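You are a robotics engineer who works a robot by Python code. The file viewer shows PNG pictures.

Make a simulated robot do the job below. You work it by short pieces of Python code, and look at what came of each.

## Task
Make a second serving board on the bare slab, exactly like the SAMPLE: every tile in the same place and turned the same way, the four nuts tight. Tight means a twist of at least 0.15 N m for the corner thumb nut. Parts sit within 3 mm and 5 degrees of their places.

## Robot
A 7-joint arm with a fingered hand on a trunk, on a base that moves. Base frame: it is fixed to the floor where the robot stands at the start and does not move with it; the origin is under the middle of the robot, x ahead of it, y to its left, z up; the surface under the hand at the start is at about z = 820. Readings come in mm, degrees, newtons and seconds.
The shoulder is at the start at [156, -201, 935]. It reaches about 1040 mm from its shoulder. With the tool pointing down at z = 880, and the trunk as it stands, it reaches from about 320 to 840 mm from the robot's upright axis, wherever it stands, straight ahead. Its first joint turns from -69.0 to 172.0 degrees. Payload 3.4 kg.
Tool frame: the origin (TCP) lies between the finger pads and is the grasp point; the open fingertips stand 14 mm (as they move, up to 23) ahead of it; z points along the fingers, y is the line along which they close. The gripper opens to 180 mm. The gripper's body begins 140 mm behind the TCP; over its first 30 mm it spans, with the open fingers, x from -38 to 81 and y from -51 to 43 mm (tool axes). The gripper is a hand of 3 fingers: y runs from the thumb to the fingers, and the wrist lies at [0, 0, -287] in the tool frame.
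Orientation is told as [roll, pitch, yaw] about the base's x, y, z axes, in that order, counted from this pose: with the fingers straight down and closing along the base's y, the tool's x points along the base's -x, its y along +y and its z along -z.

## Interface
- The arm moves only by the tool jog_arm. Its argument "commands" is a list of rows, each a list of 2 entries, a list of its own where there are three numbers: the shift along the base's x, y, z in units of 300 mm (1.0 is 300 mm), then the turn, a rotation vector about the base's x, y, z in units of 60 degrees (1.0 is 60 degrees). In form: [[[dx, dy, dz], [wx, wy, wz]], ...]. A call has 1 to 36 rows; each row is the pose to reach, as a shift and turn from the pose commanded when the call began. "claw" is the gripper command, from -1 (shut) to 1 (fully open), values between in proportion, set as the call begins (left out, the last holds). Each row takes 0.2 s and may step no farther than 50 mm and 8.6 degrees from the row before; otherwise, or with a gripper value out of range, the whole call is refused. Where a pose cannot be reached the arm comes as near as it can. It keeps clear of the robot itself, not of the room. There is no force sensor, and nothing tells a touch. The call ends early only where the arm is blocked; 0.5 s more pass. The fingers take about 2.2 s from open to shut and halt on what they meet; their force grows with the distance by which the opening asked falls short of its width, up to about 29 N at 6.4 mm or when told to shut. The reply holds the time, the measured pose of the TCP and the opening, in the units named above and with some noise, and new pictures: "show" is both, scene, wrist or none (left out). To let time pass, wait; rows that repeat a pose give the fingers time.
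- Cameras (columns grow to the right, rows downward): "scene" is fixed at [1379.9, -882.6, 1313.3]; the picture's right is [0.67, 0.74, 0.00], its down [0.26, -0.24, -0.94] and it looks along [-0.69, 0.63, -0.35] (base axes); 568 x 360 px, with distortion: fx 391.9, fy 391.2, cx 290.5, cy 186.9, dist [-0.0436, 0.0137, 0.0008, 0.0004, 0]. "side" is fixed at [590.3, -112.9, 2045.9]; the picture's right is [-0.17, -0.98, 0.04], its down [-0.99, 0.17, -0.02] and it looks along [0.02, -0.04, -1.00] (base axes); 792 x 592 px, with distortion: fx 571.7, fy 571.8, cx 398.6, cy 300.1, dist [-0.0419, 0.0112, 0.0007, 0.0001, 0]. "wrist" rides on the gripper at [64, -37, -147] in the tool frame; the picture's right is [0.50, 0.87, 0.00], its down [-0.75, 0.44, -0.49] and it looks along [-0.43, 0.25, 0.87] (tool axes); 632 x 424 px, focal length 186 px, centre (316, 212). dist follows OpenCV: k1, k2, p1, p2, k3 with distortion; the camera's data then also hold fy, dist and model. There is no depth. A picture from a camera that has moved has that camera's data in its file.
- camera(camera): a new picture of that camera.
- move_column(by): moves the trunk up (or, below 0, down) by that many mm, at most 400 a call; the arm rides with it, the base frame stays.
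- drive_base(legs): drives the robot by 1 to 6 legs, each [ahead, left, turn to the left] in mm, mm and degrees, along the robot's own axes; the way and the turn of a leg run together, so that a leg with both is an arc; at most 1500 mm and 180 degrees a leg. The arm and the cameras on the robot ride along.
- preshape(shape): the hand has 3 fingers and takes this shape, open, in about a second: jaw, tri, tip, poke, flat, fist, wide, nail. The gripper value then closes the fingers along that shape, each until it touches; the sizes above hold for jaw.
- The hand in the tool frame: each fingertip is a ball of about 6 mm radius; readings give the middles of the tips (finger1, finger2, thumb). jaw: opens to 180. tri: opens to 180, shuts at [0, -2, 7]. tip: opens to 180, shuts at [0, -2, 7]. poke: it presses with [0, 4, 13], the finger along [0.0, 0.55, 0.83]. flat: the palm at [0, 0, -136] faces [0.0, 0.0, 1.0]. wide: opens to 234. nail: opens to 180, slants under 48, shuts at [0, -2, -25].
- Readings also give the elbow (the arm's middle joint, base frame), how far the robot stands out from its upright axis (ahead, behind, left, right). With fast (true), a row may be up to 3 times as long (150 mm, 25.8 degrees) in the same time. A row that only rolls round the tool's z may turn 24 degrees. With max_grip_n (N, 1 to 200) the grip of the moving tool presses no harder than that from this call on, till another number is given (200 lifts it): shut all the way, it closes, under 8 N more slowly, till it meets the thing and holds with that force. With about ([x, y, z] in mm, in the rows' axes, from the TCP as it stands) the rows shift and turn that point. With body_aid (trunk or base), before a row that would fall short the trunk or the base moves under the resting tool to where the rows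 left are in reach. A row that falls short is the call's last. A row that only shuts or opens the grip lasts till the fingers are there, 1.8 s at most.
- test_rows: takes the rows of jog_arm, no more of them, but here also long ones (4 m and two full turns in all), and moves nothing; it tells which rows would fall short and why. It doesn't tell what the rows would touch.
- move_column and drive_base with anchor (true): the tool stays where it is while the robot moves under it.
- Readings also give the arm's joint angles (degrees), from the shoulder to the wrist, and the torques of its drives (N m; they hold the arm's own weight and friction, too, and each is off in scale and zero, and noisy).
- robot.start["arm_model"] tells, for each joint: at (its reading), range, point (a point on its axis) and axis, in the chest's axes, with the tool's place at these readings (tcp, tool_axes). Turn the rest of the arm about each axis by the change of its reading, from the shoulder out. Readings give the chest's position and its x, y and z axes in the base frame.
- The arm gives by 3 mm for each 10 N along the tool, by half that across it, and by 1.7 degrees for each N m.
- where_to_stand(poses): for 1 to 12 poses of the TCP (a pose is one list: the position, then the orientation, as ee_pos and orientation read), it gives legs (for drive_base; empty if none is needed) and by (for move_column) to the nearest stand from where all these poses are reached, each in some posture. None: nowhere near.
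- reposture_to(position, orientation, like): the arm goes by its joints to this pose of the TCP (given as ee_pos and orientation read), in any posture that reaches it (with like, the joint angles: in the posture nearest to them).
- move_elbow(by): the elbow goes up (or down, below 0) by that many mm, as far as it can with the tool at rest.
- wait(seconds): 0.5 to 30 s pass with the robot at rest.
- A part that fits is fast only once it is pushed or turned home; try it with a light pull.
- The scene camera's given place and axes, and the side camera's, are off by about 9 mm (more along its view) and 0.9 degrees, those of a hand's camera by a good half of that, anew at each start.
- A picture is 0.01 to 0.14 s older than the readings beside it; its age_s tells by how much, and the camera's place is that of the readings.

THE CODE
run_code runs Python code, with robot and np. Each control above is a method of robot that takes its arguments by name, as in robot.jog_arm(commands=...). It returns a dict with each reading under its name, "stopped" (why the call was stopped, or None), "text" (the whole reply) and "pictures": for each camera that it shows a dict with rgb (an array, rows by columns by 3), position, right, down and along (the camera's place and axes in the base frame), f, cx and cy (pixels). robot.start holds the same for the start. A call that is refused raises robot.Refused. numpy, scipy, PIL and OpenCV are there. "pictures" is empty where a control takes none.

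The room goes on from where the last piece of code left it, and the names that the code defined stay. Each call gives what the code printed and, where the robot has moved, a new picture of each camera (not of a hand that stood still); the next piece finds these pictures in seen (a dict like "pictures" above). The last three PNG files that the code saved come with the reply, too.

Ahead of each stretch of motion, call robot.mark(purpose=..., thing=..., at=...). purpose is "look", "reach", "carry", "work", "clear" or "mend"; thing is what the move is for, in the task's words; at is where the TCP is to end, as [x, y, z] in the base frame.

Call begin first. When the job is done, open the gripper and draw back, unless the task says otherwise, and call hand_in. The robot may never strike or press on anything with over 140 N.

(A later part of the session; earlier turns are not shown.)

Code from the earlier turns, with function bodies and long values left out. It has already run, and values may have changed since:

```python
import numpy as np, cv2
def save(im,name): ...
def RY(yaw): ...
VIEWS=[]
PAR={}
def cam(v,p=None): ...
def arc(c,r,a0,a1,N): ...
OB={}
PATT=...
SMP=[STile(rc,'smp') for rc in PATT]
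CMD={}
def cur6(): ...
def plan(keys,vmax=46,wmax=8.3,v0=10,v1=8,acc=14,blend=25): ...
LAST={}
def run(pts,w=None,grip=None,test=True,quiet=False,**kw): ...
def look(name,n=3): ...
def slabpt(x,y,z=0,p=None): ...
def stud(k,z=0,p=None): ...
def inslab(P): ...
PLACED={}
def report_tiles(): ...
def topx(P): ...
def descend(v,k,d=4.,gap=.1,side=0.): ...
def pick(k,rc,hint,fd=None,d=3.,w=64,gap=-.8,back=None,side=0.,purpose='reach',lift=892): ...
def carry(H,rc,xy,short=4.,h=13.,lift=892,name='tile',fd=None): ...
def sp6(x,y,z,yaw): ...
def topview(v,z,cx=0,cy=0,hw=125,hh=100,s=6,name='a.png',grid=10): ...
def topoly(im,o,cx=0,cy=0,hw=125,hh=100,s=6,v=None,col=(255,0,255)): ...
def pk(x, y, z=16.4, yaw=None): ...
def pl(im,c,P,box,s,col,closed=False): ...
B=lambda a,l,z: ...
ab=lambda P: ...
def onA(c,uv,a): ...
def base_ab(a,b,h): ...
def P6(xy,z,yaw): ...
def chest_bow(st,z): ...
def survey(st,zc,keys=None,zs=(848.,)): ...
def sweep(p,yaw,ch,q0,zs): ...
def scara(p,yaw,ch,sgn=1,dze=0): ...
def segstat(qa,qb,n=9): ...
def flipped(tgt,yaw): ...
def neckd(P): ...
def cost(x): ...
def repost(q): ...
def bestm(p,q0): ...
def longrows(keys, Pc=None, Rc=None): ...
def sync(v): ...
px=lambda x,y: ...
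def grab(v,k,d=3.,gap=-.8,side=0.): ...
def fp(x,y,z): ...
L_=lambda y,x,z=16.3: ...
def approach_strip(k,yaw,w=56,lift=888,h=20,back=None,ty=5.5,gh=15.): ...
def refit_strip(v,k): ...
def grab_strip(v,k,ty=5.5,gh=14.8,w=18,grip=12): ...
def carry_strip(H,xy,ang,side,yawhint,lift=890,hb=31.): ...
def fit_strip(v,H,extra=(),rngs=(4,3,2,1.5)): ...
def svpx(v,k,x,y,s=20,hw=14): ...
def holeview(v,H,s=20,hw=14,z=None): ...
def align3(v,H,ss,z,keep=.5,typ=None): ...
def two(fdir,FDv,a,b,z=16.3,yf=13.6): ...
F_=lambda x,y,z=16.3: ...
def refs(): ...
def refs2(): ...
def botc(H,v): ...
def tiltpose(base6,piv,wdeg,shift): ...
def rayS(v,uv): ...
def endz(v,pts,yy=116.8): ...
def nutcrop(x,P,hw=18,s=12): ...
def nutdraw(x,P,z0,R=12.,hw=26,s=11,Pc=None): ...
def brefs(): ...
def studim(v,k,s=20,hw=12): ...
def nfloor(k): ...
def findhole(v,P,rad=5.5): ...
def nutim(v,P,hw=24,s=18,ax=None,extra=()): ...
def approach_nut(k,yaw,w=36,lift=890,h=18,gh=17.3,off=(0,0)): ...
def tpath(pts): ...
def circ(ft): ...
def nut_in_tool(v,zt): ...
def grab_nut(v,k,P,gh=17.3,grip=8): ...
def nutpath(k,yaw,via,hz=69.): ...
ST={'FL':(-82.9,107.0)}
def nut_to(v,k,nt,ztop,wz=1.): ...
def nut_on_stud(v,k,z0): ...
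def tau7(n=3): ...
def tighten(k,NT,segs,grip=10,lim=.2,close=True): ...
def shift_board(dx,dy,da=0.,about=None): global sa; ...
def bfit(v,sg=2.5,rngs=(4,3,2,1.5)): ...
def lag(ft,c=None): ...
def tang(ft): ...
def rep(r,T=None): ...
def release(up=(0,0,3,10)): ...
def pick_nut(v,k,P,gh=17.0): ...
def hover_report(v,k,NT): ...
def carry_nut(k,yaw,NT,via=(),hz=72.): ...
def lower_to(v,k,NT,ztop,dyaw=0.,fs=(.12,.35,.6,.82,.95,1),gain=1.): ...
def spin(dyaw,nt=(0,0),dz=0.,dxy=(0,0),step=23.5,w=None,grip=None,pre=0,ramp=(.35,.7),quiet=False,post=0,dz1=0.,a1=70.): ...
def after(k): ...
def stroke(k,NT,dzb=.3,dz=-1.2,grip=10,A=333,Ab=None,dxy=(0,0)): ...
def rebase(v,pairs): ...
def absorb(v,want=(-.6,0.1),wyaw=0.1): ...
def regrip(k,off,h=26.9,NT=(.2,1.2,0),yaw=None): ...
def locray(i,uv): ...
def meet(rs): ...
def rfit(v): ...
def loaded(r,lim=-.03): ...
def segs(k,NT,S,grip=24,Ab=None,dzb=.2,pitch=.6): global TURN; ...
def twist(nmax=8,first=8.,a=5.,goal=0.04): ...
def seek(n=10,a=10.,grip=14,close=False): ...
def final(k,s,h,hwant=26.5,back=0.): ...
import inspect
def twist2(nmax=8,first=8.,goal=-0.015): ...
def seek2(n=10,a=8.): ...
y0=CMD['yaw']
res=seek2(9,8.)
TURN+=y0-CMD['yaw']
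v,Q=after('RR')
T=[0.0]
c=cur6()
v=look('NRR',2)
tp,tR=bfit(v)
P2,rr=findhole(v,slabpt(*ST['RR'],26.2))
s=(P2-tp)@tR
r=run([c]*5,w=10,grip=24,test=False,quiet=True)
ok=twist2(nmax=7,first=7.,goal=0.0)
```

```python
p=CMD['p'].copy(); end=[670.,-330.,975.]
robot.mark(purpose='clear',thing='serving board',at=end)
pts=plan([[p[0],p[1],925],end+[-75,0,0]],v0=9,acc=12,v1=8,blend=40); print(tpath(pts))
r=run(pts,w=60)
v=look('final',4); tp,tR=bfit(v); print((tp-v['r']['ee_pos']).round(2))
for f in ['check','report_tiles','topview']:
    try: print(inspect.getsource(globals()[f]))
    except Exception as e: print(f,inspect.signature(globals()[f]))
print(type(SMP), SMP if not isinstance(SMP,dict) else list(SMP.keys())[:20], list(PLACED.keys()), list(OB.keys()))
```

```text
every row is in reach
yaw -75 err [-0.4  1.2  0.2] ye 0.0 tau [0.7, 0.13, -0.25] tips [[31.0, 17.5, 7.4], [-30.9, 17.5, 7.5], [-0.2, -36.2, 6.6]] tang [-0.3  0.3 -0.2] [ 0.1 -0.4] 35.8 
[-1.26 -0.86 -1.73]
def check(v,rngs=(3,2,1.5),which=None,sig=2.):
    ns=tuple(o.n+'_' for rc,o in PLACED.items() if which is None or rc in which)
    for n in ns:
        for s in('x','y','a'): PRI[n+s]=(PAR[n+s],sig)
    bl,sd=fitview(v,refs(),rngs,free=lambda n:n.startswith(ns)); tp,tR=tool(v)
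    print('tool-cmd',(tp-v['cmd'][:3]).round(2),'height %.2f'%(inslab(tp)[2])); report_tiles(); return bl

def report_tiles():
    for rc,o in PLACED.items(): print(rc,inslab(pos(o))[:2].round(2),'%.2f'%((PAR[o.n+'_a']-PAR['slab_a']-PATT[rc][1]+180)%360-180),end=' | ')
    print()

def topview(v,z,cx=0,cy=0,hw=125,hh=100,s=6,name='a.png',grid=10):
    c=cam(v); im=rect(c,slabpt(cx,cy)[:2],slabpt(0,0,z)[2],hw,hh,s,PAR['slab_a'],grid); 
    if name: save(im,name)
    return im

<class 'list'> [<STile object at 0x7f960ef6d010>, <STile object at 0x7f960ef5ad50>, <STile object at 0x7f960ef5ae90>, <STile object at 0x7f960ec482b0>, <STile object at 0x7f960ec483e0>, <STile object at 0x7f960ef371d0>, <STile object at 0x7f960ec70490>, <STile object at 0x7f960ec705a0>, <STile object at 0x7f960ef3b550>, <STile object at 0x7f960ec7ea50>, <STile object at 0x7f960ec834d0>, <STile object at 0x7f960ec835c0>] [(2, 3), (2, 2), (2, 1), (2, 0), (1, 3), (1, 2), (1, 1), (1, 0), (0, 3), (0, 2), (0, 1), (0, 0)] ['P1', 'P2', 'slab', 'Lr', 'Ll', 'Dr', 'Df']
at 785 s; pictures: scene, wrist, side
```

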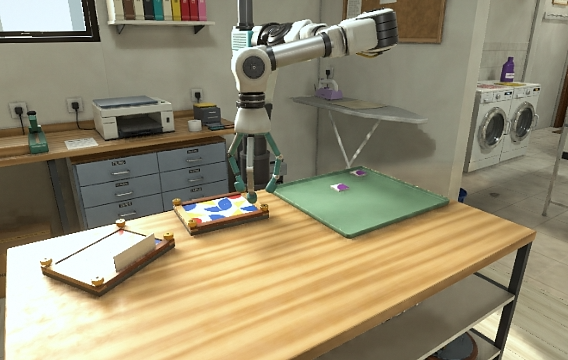

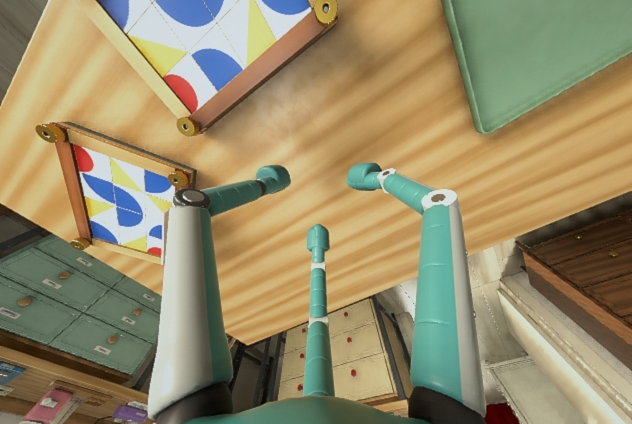

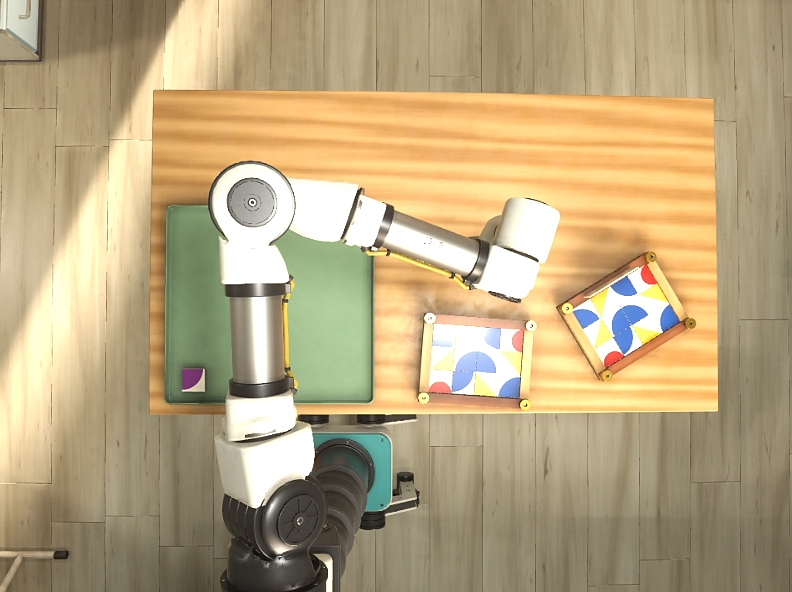

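```python
sd=np.mean([robot.camera(camera='side')['pictures']['side']['rgb'].astype(float) for _ in range(4)],0).astype(np.uint8)
S=3.6; W,H=int(260*S),int(210*S)
dst=np.float32([[130-106.6,105-82.8],[130+106.6,105-82.8],[130+106.6,105+82.8],[130-106.6,105+82.8]])*S
def rb(img,src): return cv2.warpPerspective(img,cv2.getPerspectiveTransform(np.float32(src),dst),(W,H),flags=cv2.INTER_CUBIC)
a=rb(sd,[[429.6,317.7],[530.6,325.4],[525.3,404.4],[423.3,397.6]]); b=rb(sd,[[567.0,307.9],[651.2,256.5],[691.6,323.4],[607.3,375.7]])
save(np.hstack([a,b]),'a.png')
vv=[x for x in VIEWS if x['name'].startswith('NRR')][-1]
report_tiles()
print(list(PATT.items()))
for k in ('Lr','Ll','Dr','Df'): print(k,{n:round(float(PAR[n]),2) for n in PAR if n.startswith(OB[k].n+'_')})
t1=topview(v,7.,name=None,s=3.6) if False else None
c=cam(v); box=[60,0,360,150]; s=6
im=cv2.resize(v['rgb'][box[1]:box[3],box[0]:box[2]],None,fx=s,fy=s,interpolation=cv2.INTER_CUBIC)
for k in ('RL','RR'):
    for z,rr_ in ((26.2,3.1),(26.2,11.2),(11.1,9)): pl(im,c,arc(stud(k,z),rr_,0,360,37)[0],box,s,(0,255,255),True)
save(im,'b.png')
sc=np.mean([robot.camera(camera='scene')['pictures']['scene']['rgb'].astype(float) for _ in range(4)],0).astype(np.uint8)
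save(cv2.resize(sc[180:300,30:280],None,fx=7.5,fy=7.5,interpolation=cv2.INTER_CUBIC),'c.png')
print('slab',[round(float(PAR['slab_'+s]),2) for s in 'xya'])
```

```text
(2, 3) [-47.3 -72.9] 0.00 | (2, 2) [-46.72 -24.5 ] -0.15 | (2, 1) [-47.   22.9] 0.00 | (2, 0) [-47.   70.9] 0.00 | (1, 3) [  0.33 -72.82] -0.33 | (1, 2) [  1.31 -24.41] 0.38 | (1, 1) [ 0.9 22.9] 0.00 | (1, 0) [ 0.9 70.8] 0.00 | (0, 3) [ 48.58 -73.  ] 0.28 | (0, 2) [ 48.81 -24.71] -0.40 | (0, 1) [48.7 23. ] 0.00 | (0, 0) [48.7 70.8] 0.00 | 
[((0, 0), ('B', 90)), ((0, 1), ('Y', 0)), ((0, 2), ('B', -90)), ((0, 3), ('R', -90)), ((1, 0), ('Y', 180)), ((1, 1), ('B', 180)), ((1, 2), ('B', 90)), ((1, 3), ('Y', -90)), ((2, 0), ('R', 180)), ((2, 1), ('B', 0)), ((2, 2), ('Y', 90)), ((2, 3), ('B', 180))]
Lr {'Lr_x': 427.85, 'Lr_y': -395.82, 'Lr_a': 166.14}
Ll {'Ll__x': 478.66, 'Ll__y': -187.9, 'Ll__a': -13.85}
Dr {'Dr__x': 533.37, 'Dr__y': -311.49, 'Dr__a': 76.15}
Df {'Df__x': 372.77, 'Df__y': -271.9, 'Df__a': 76.15}
slab [453.02, -291.89, -13.85]
at 785 s; pictures: a.png, b.png, c.png
```

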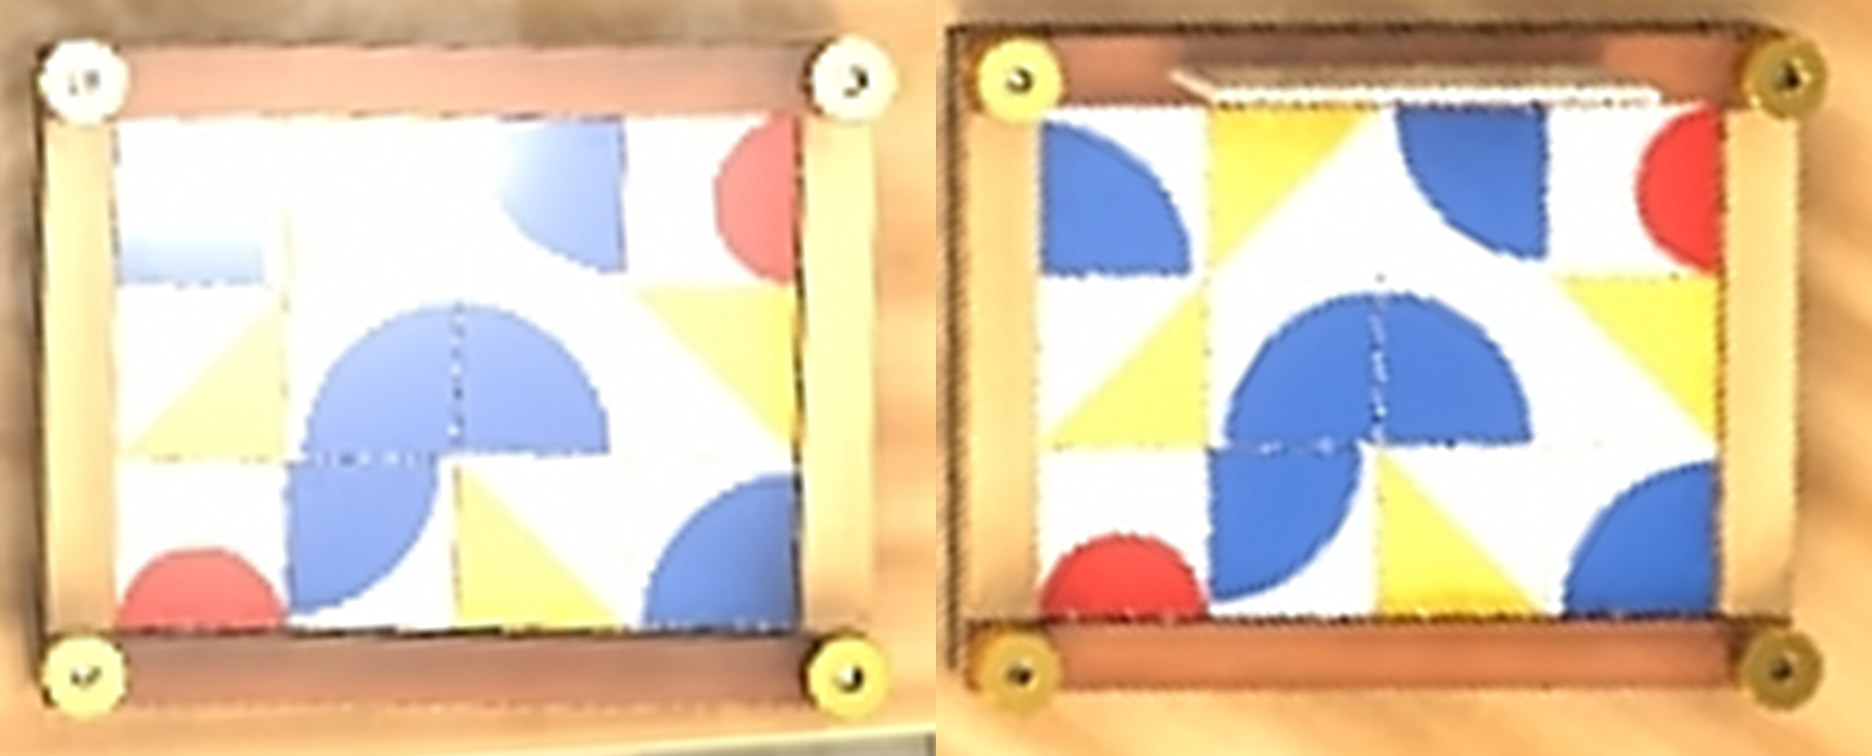

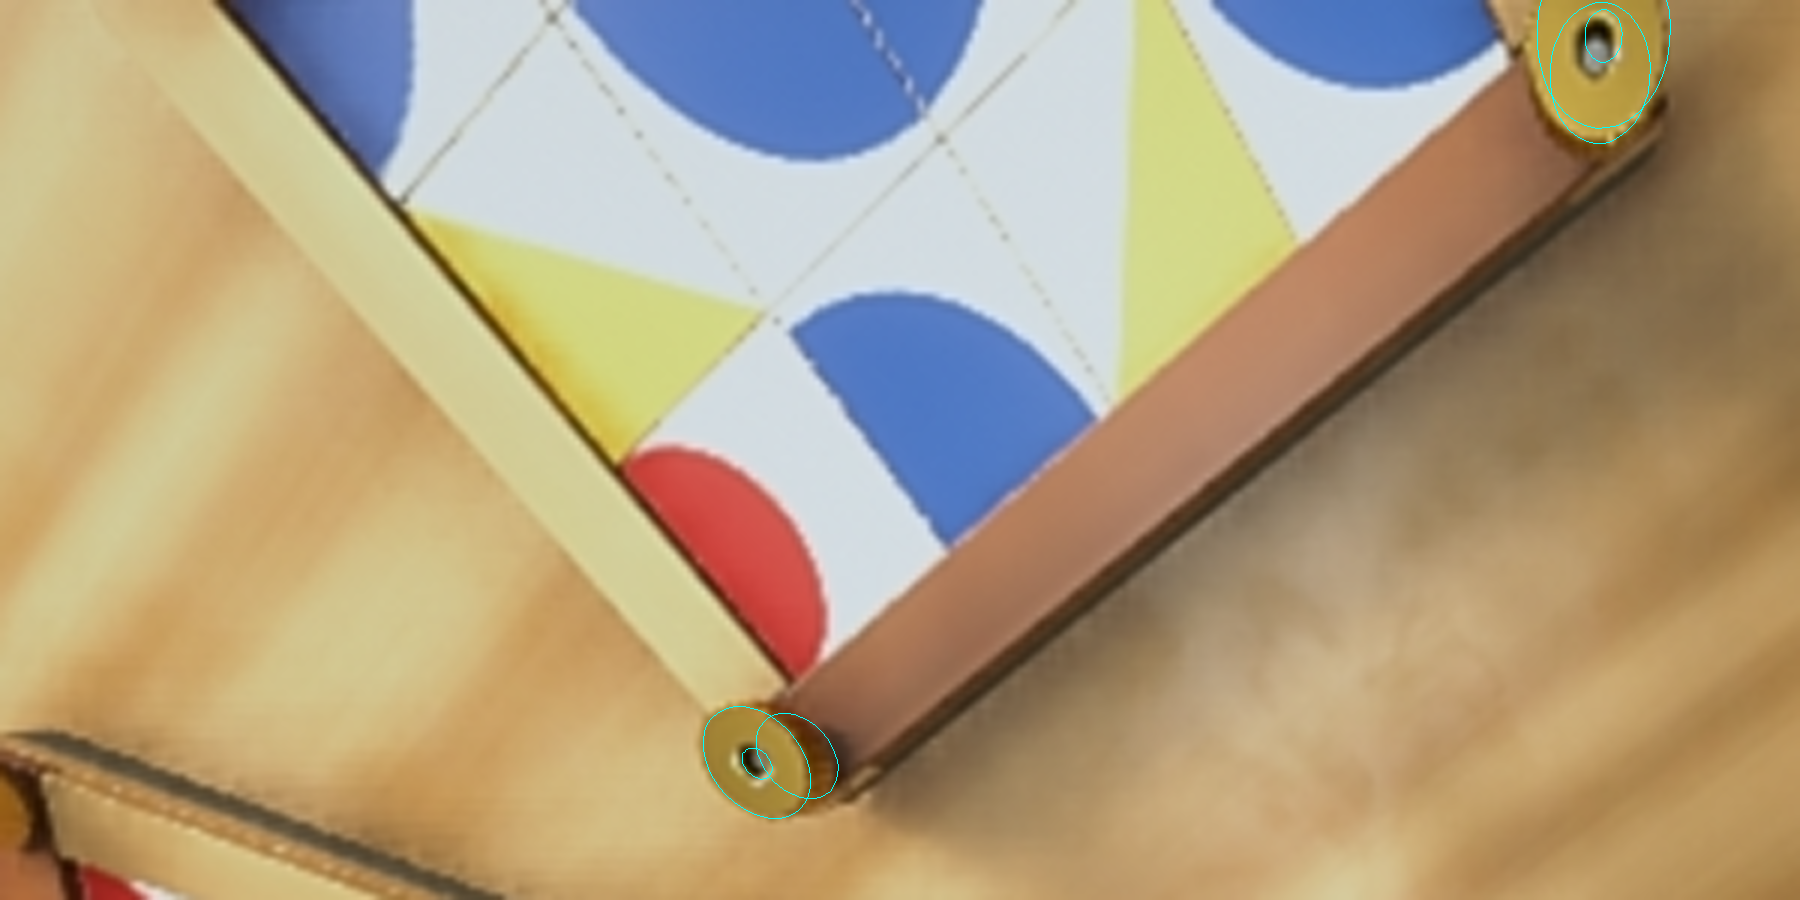

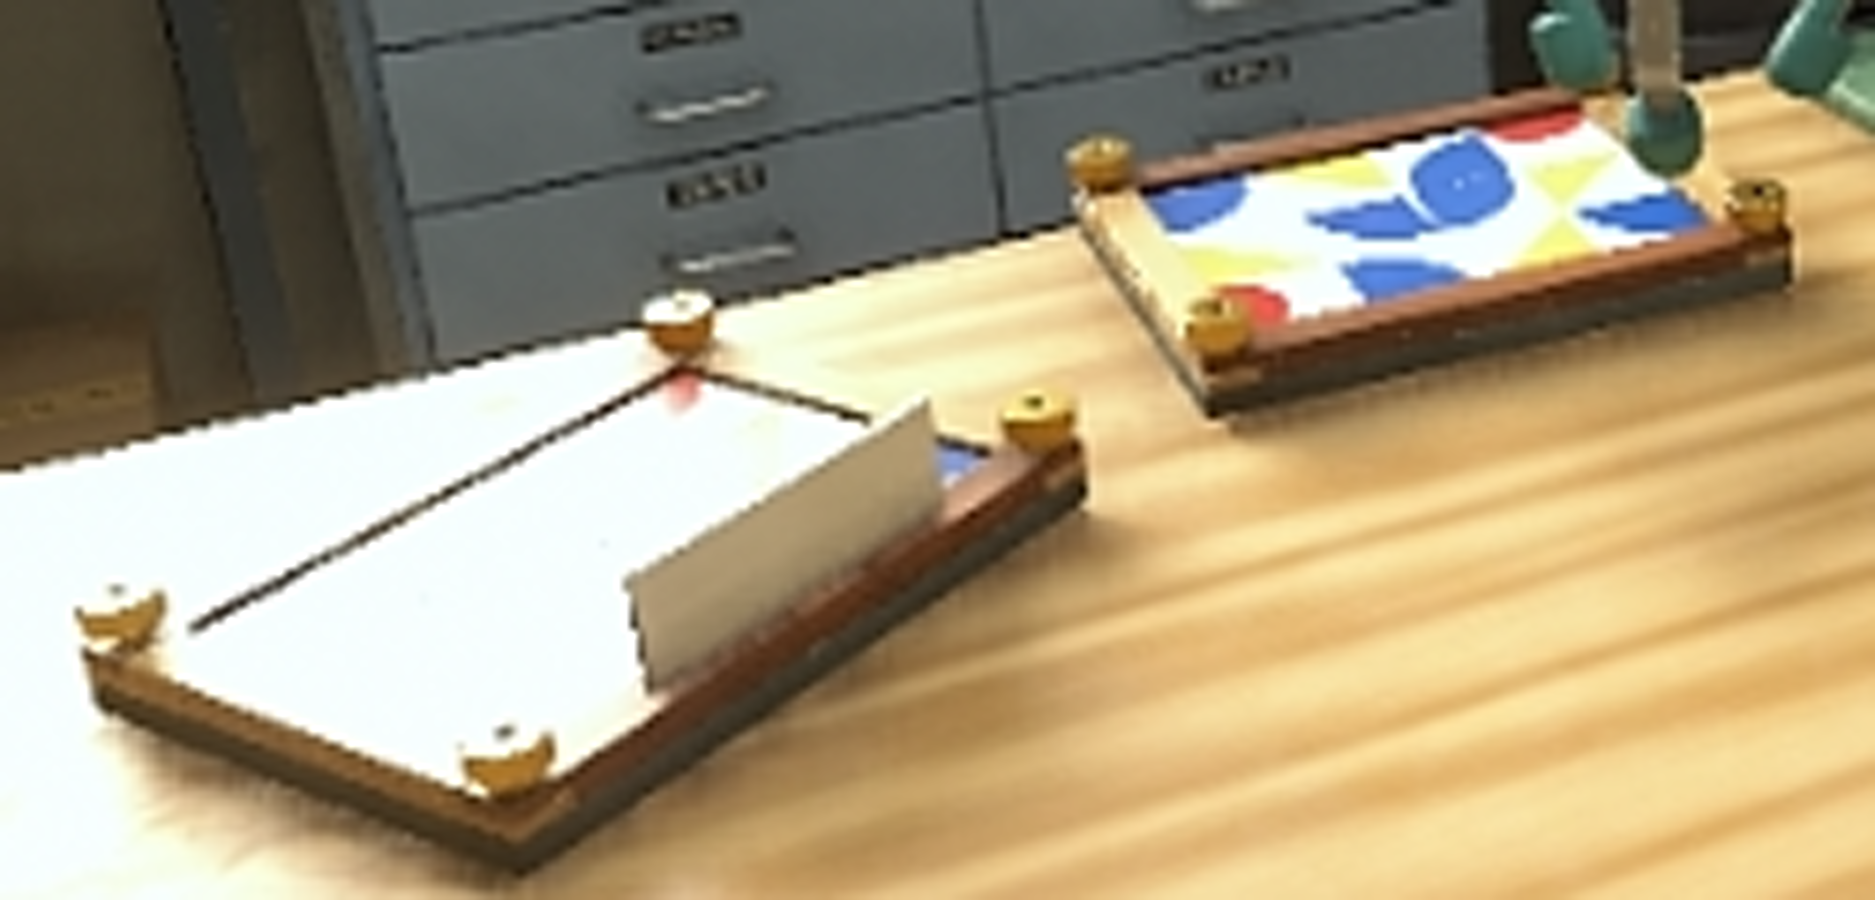

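Request:
hand_in()

```text
Handed in.
```

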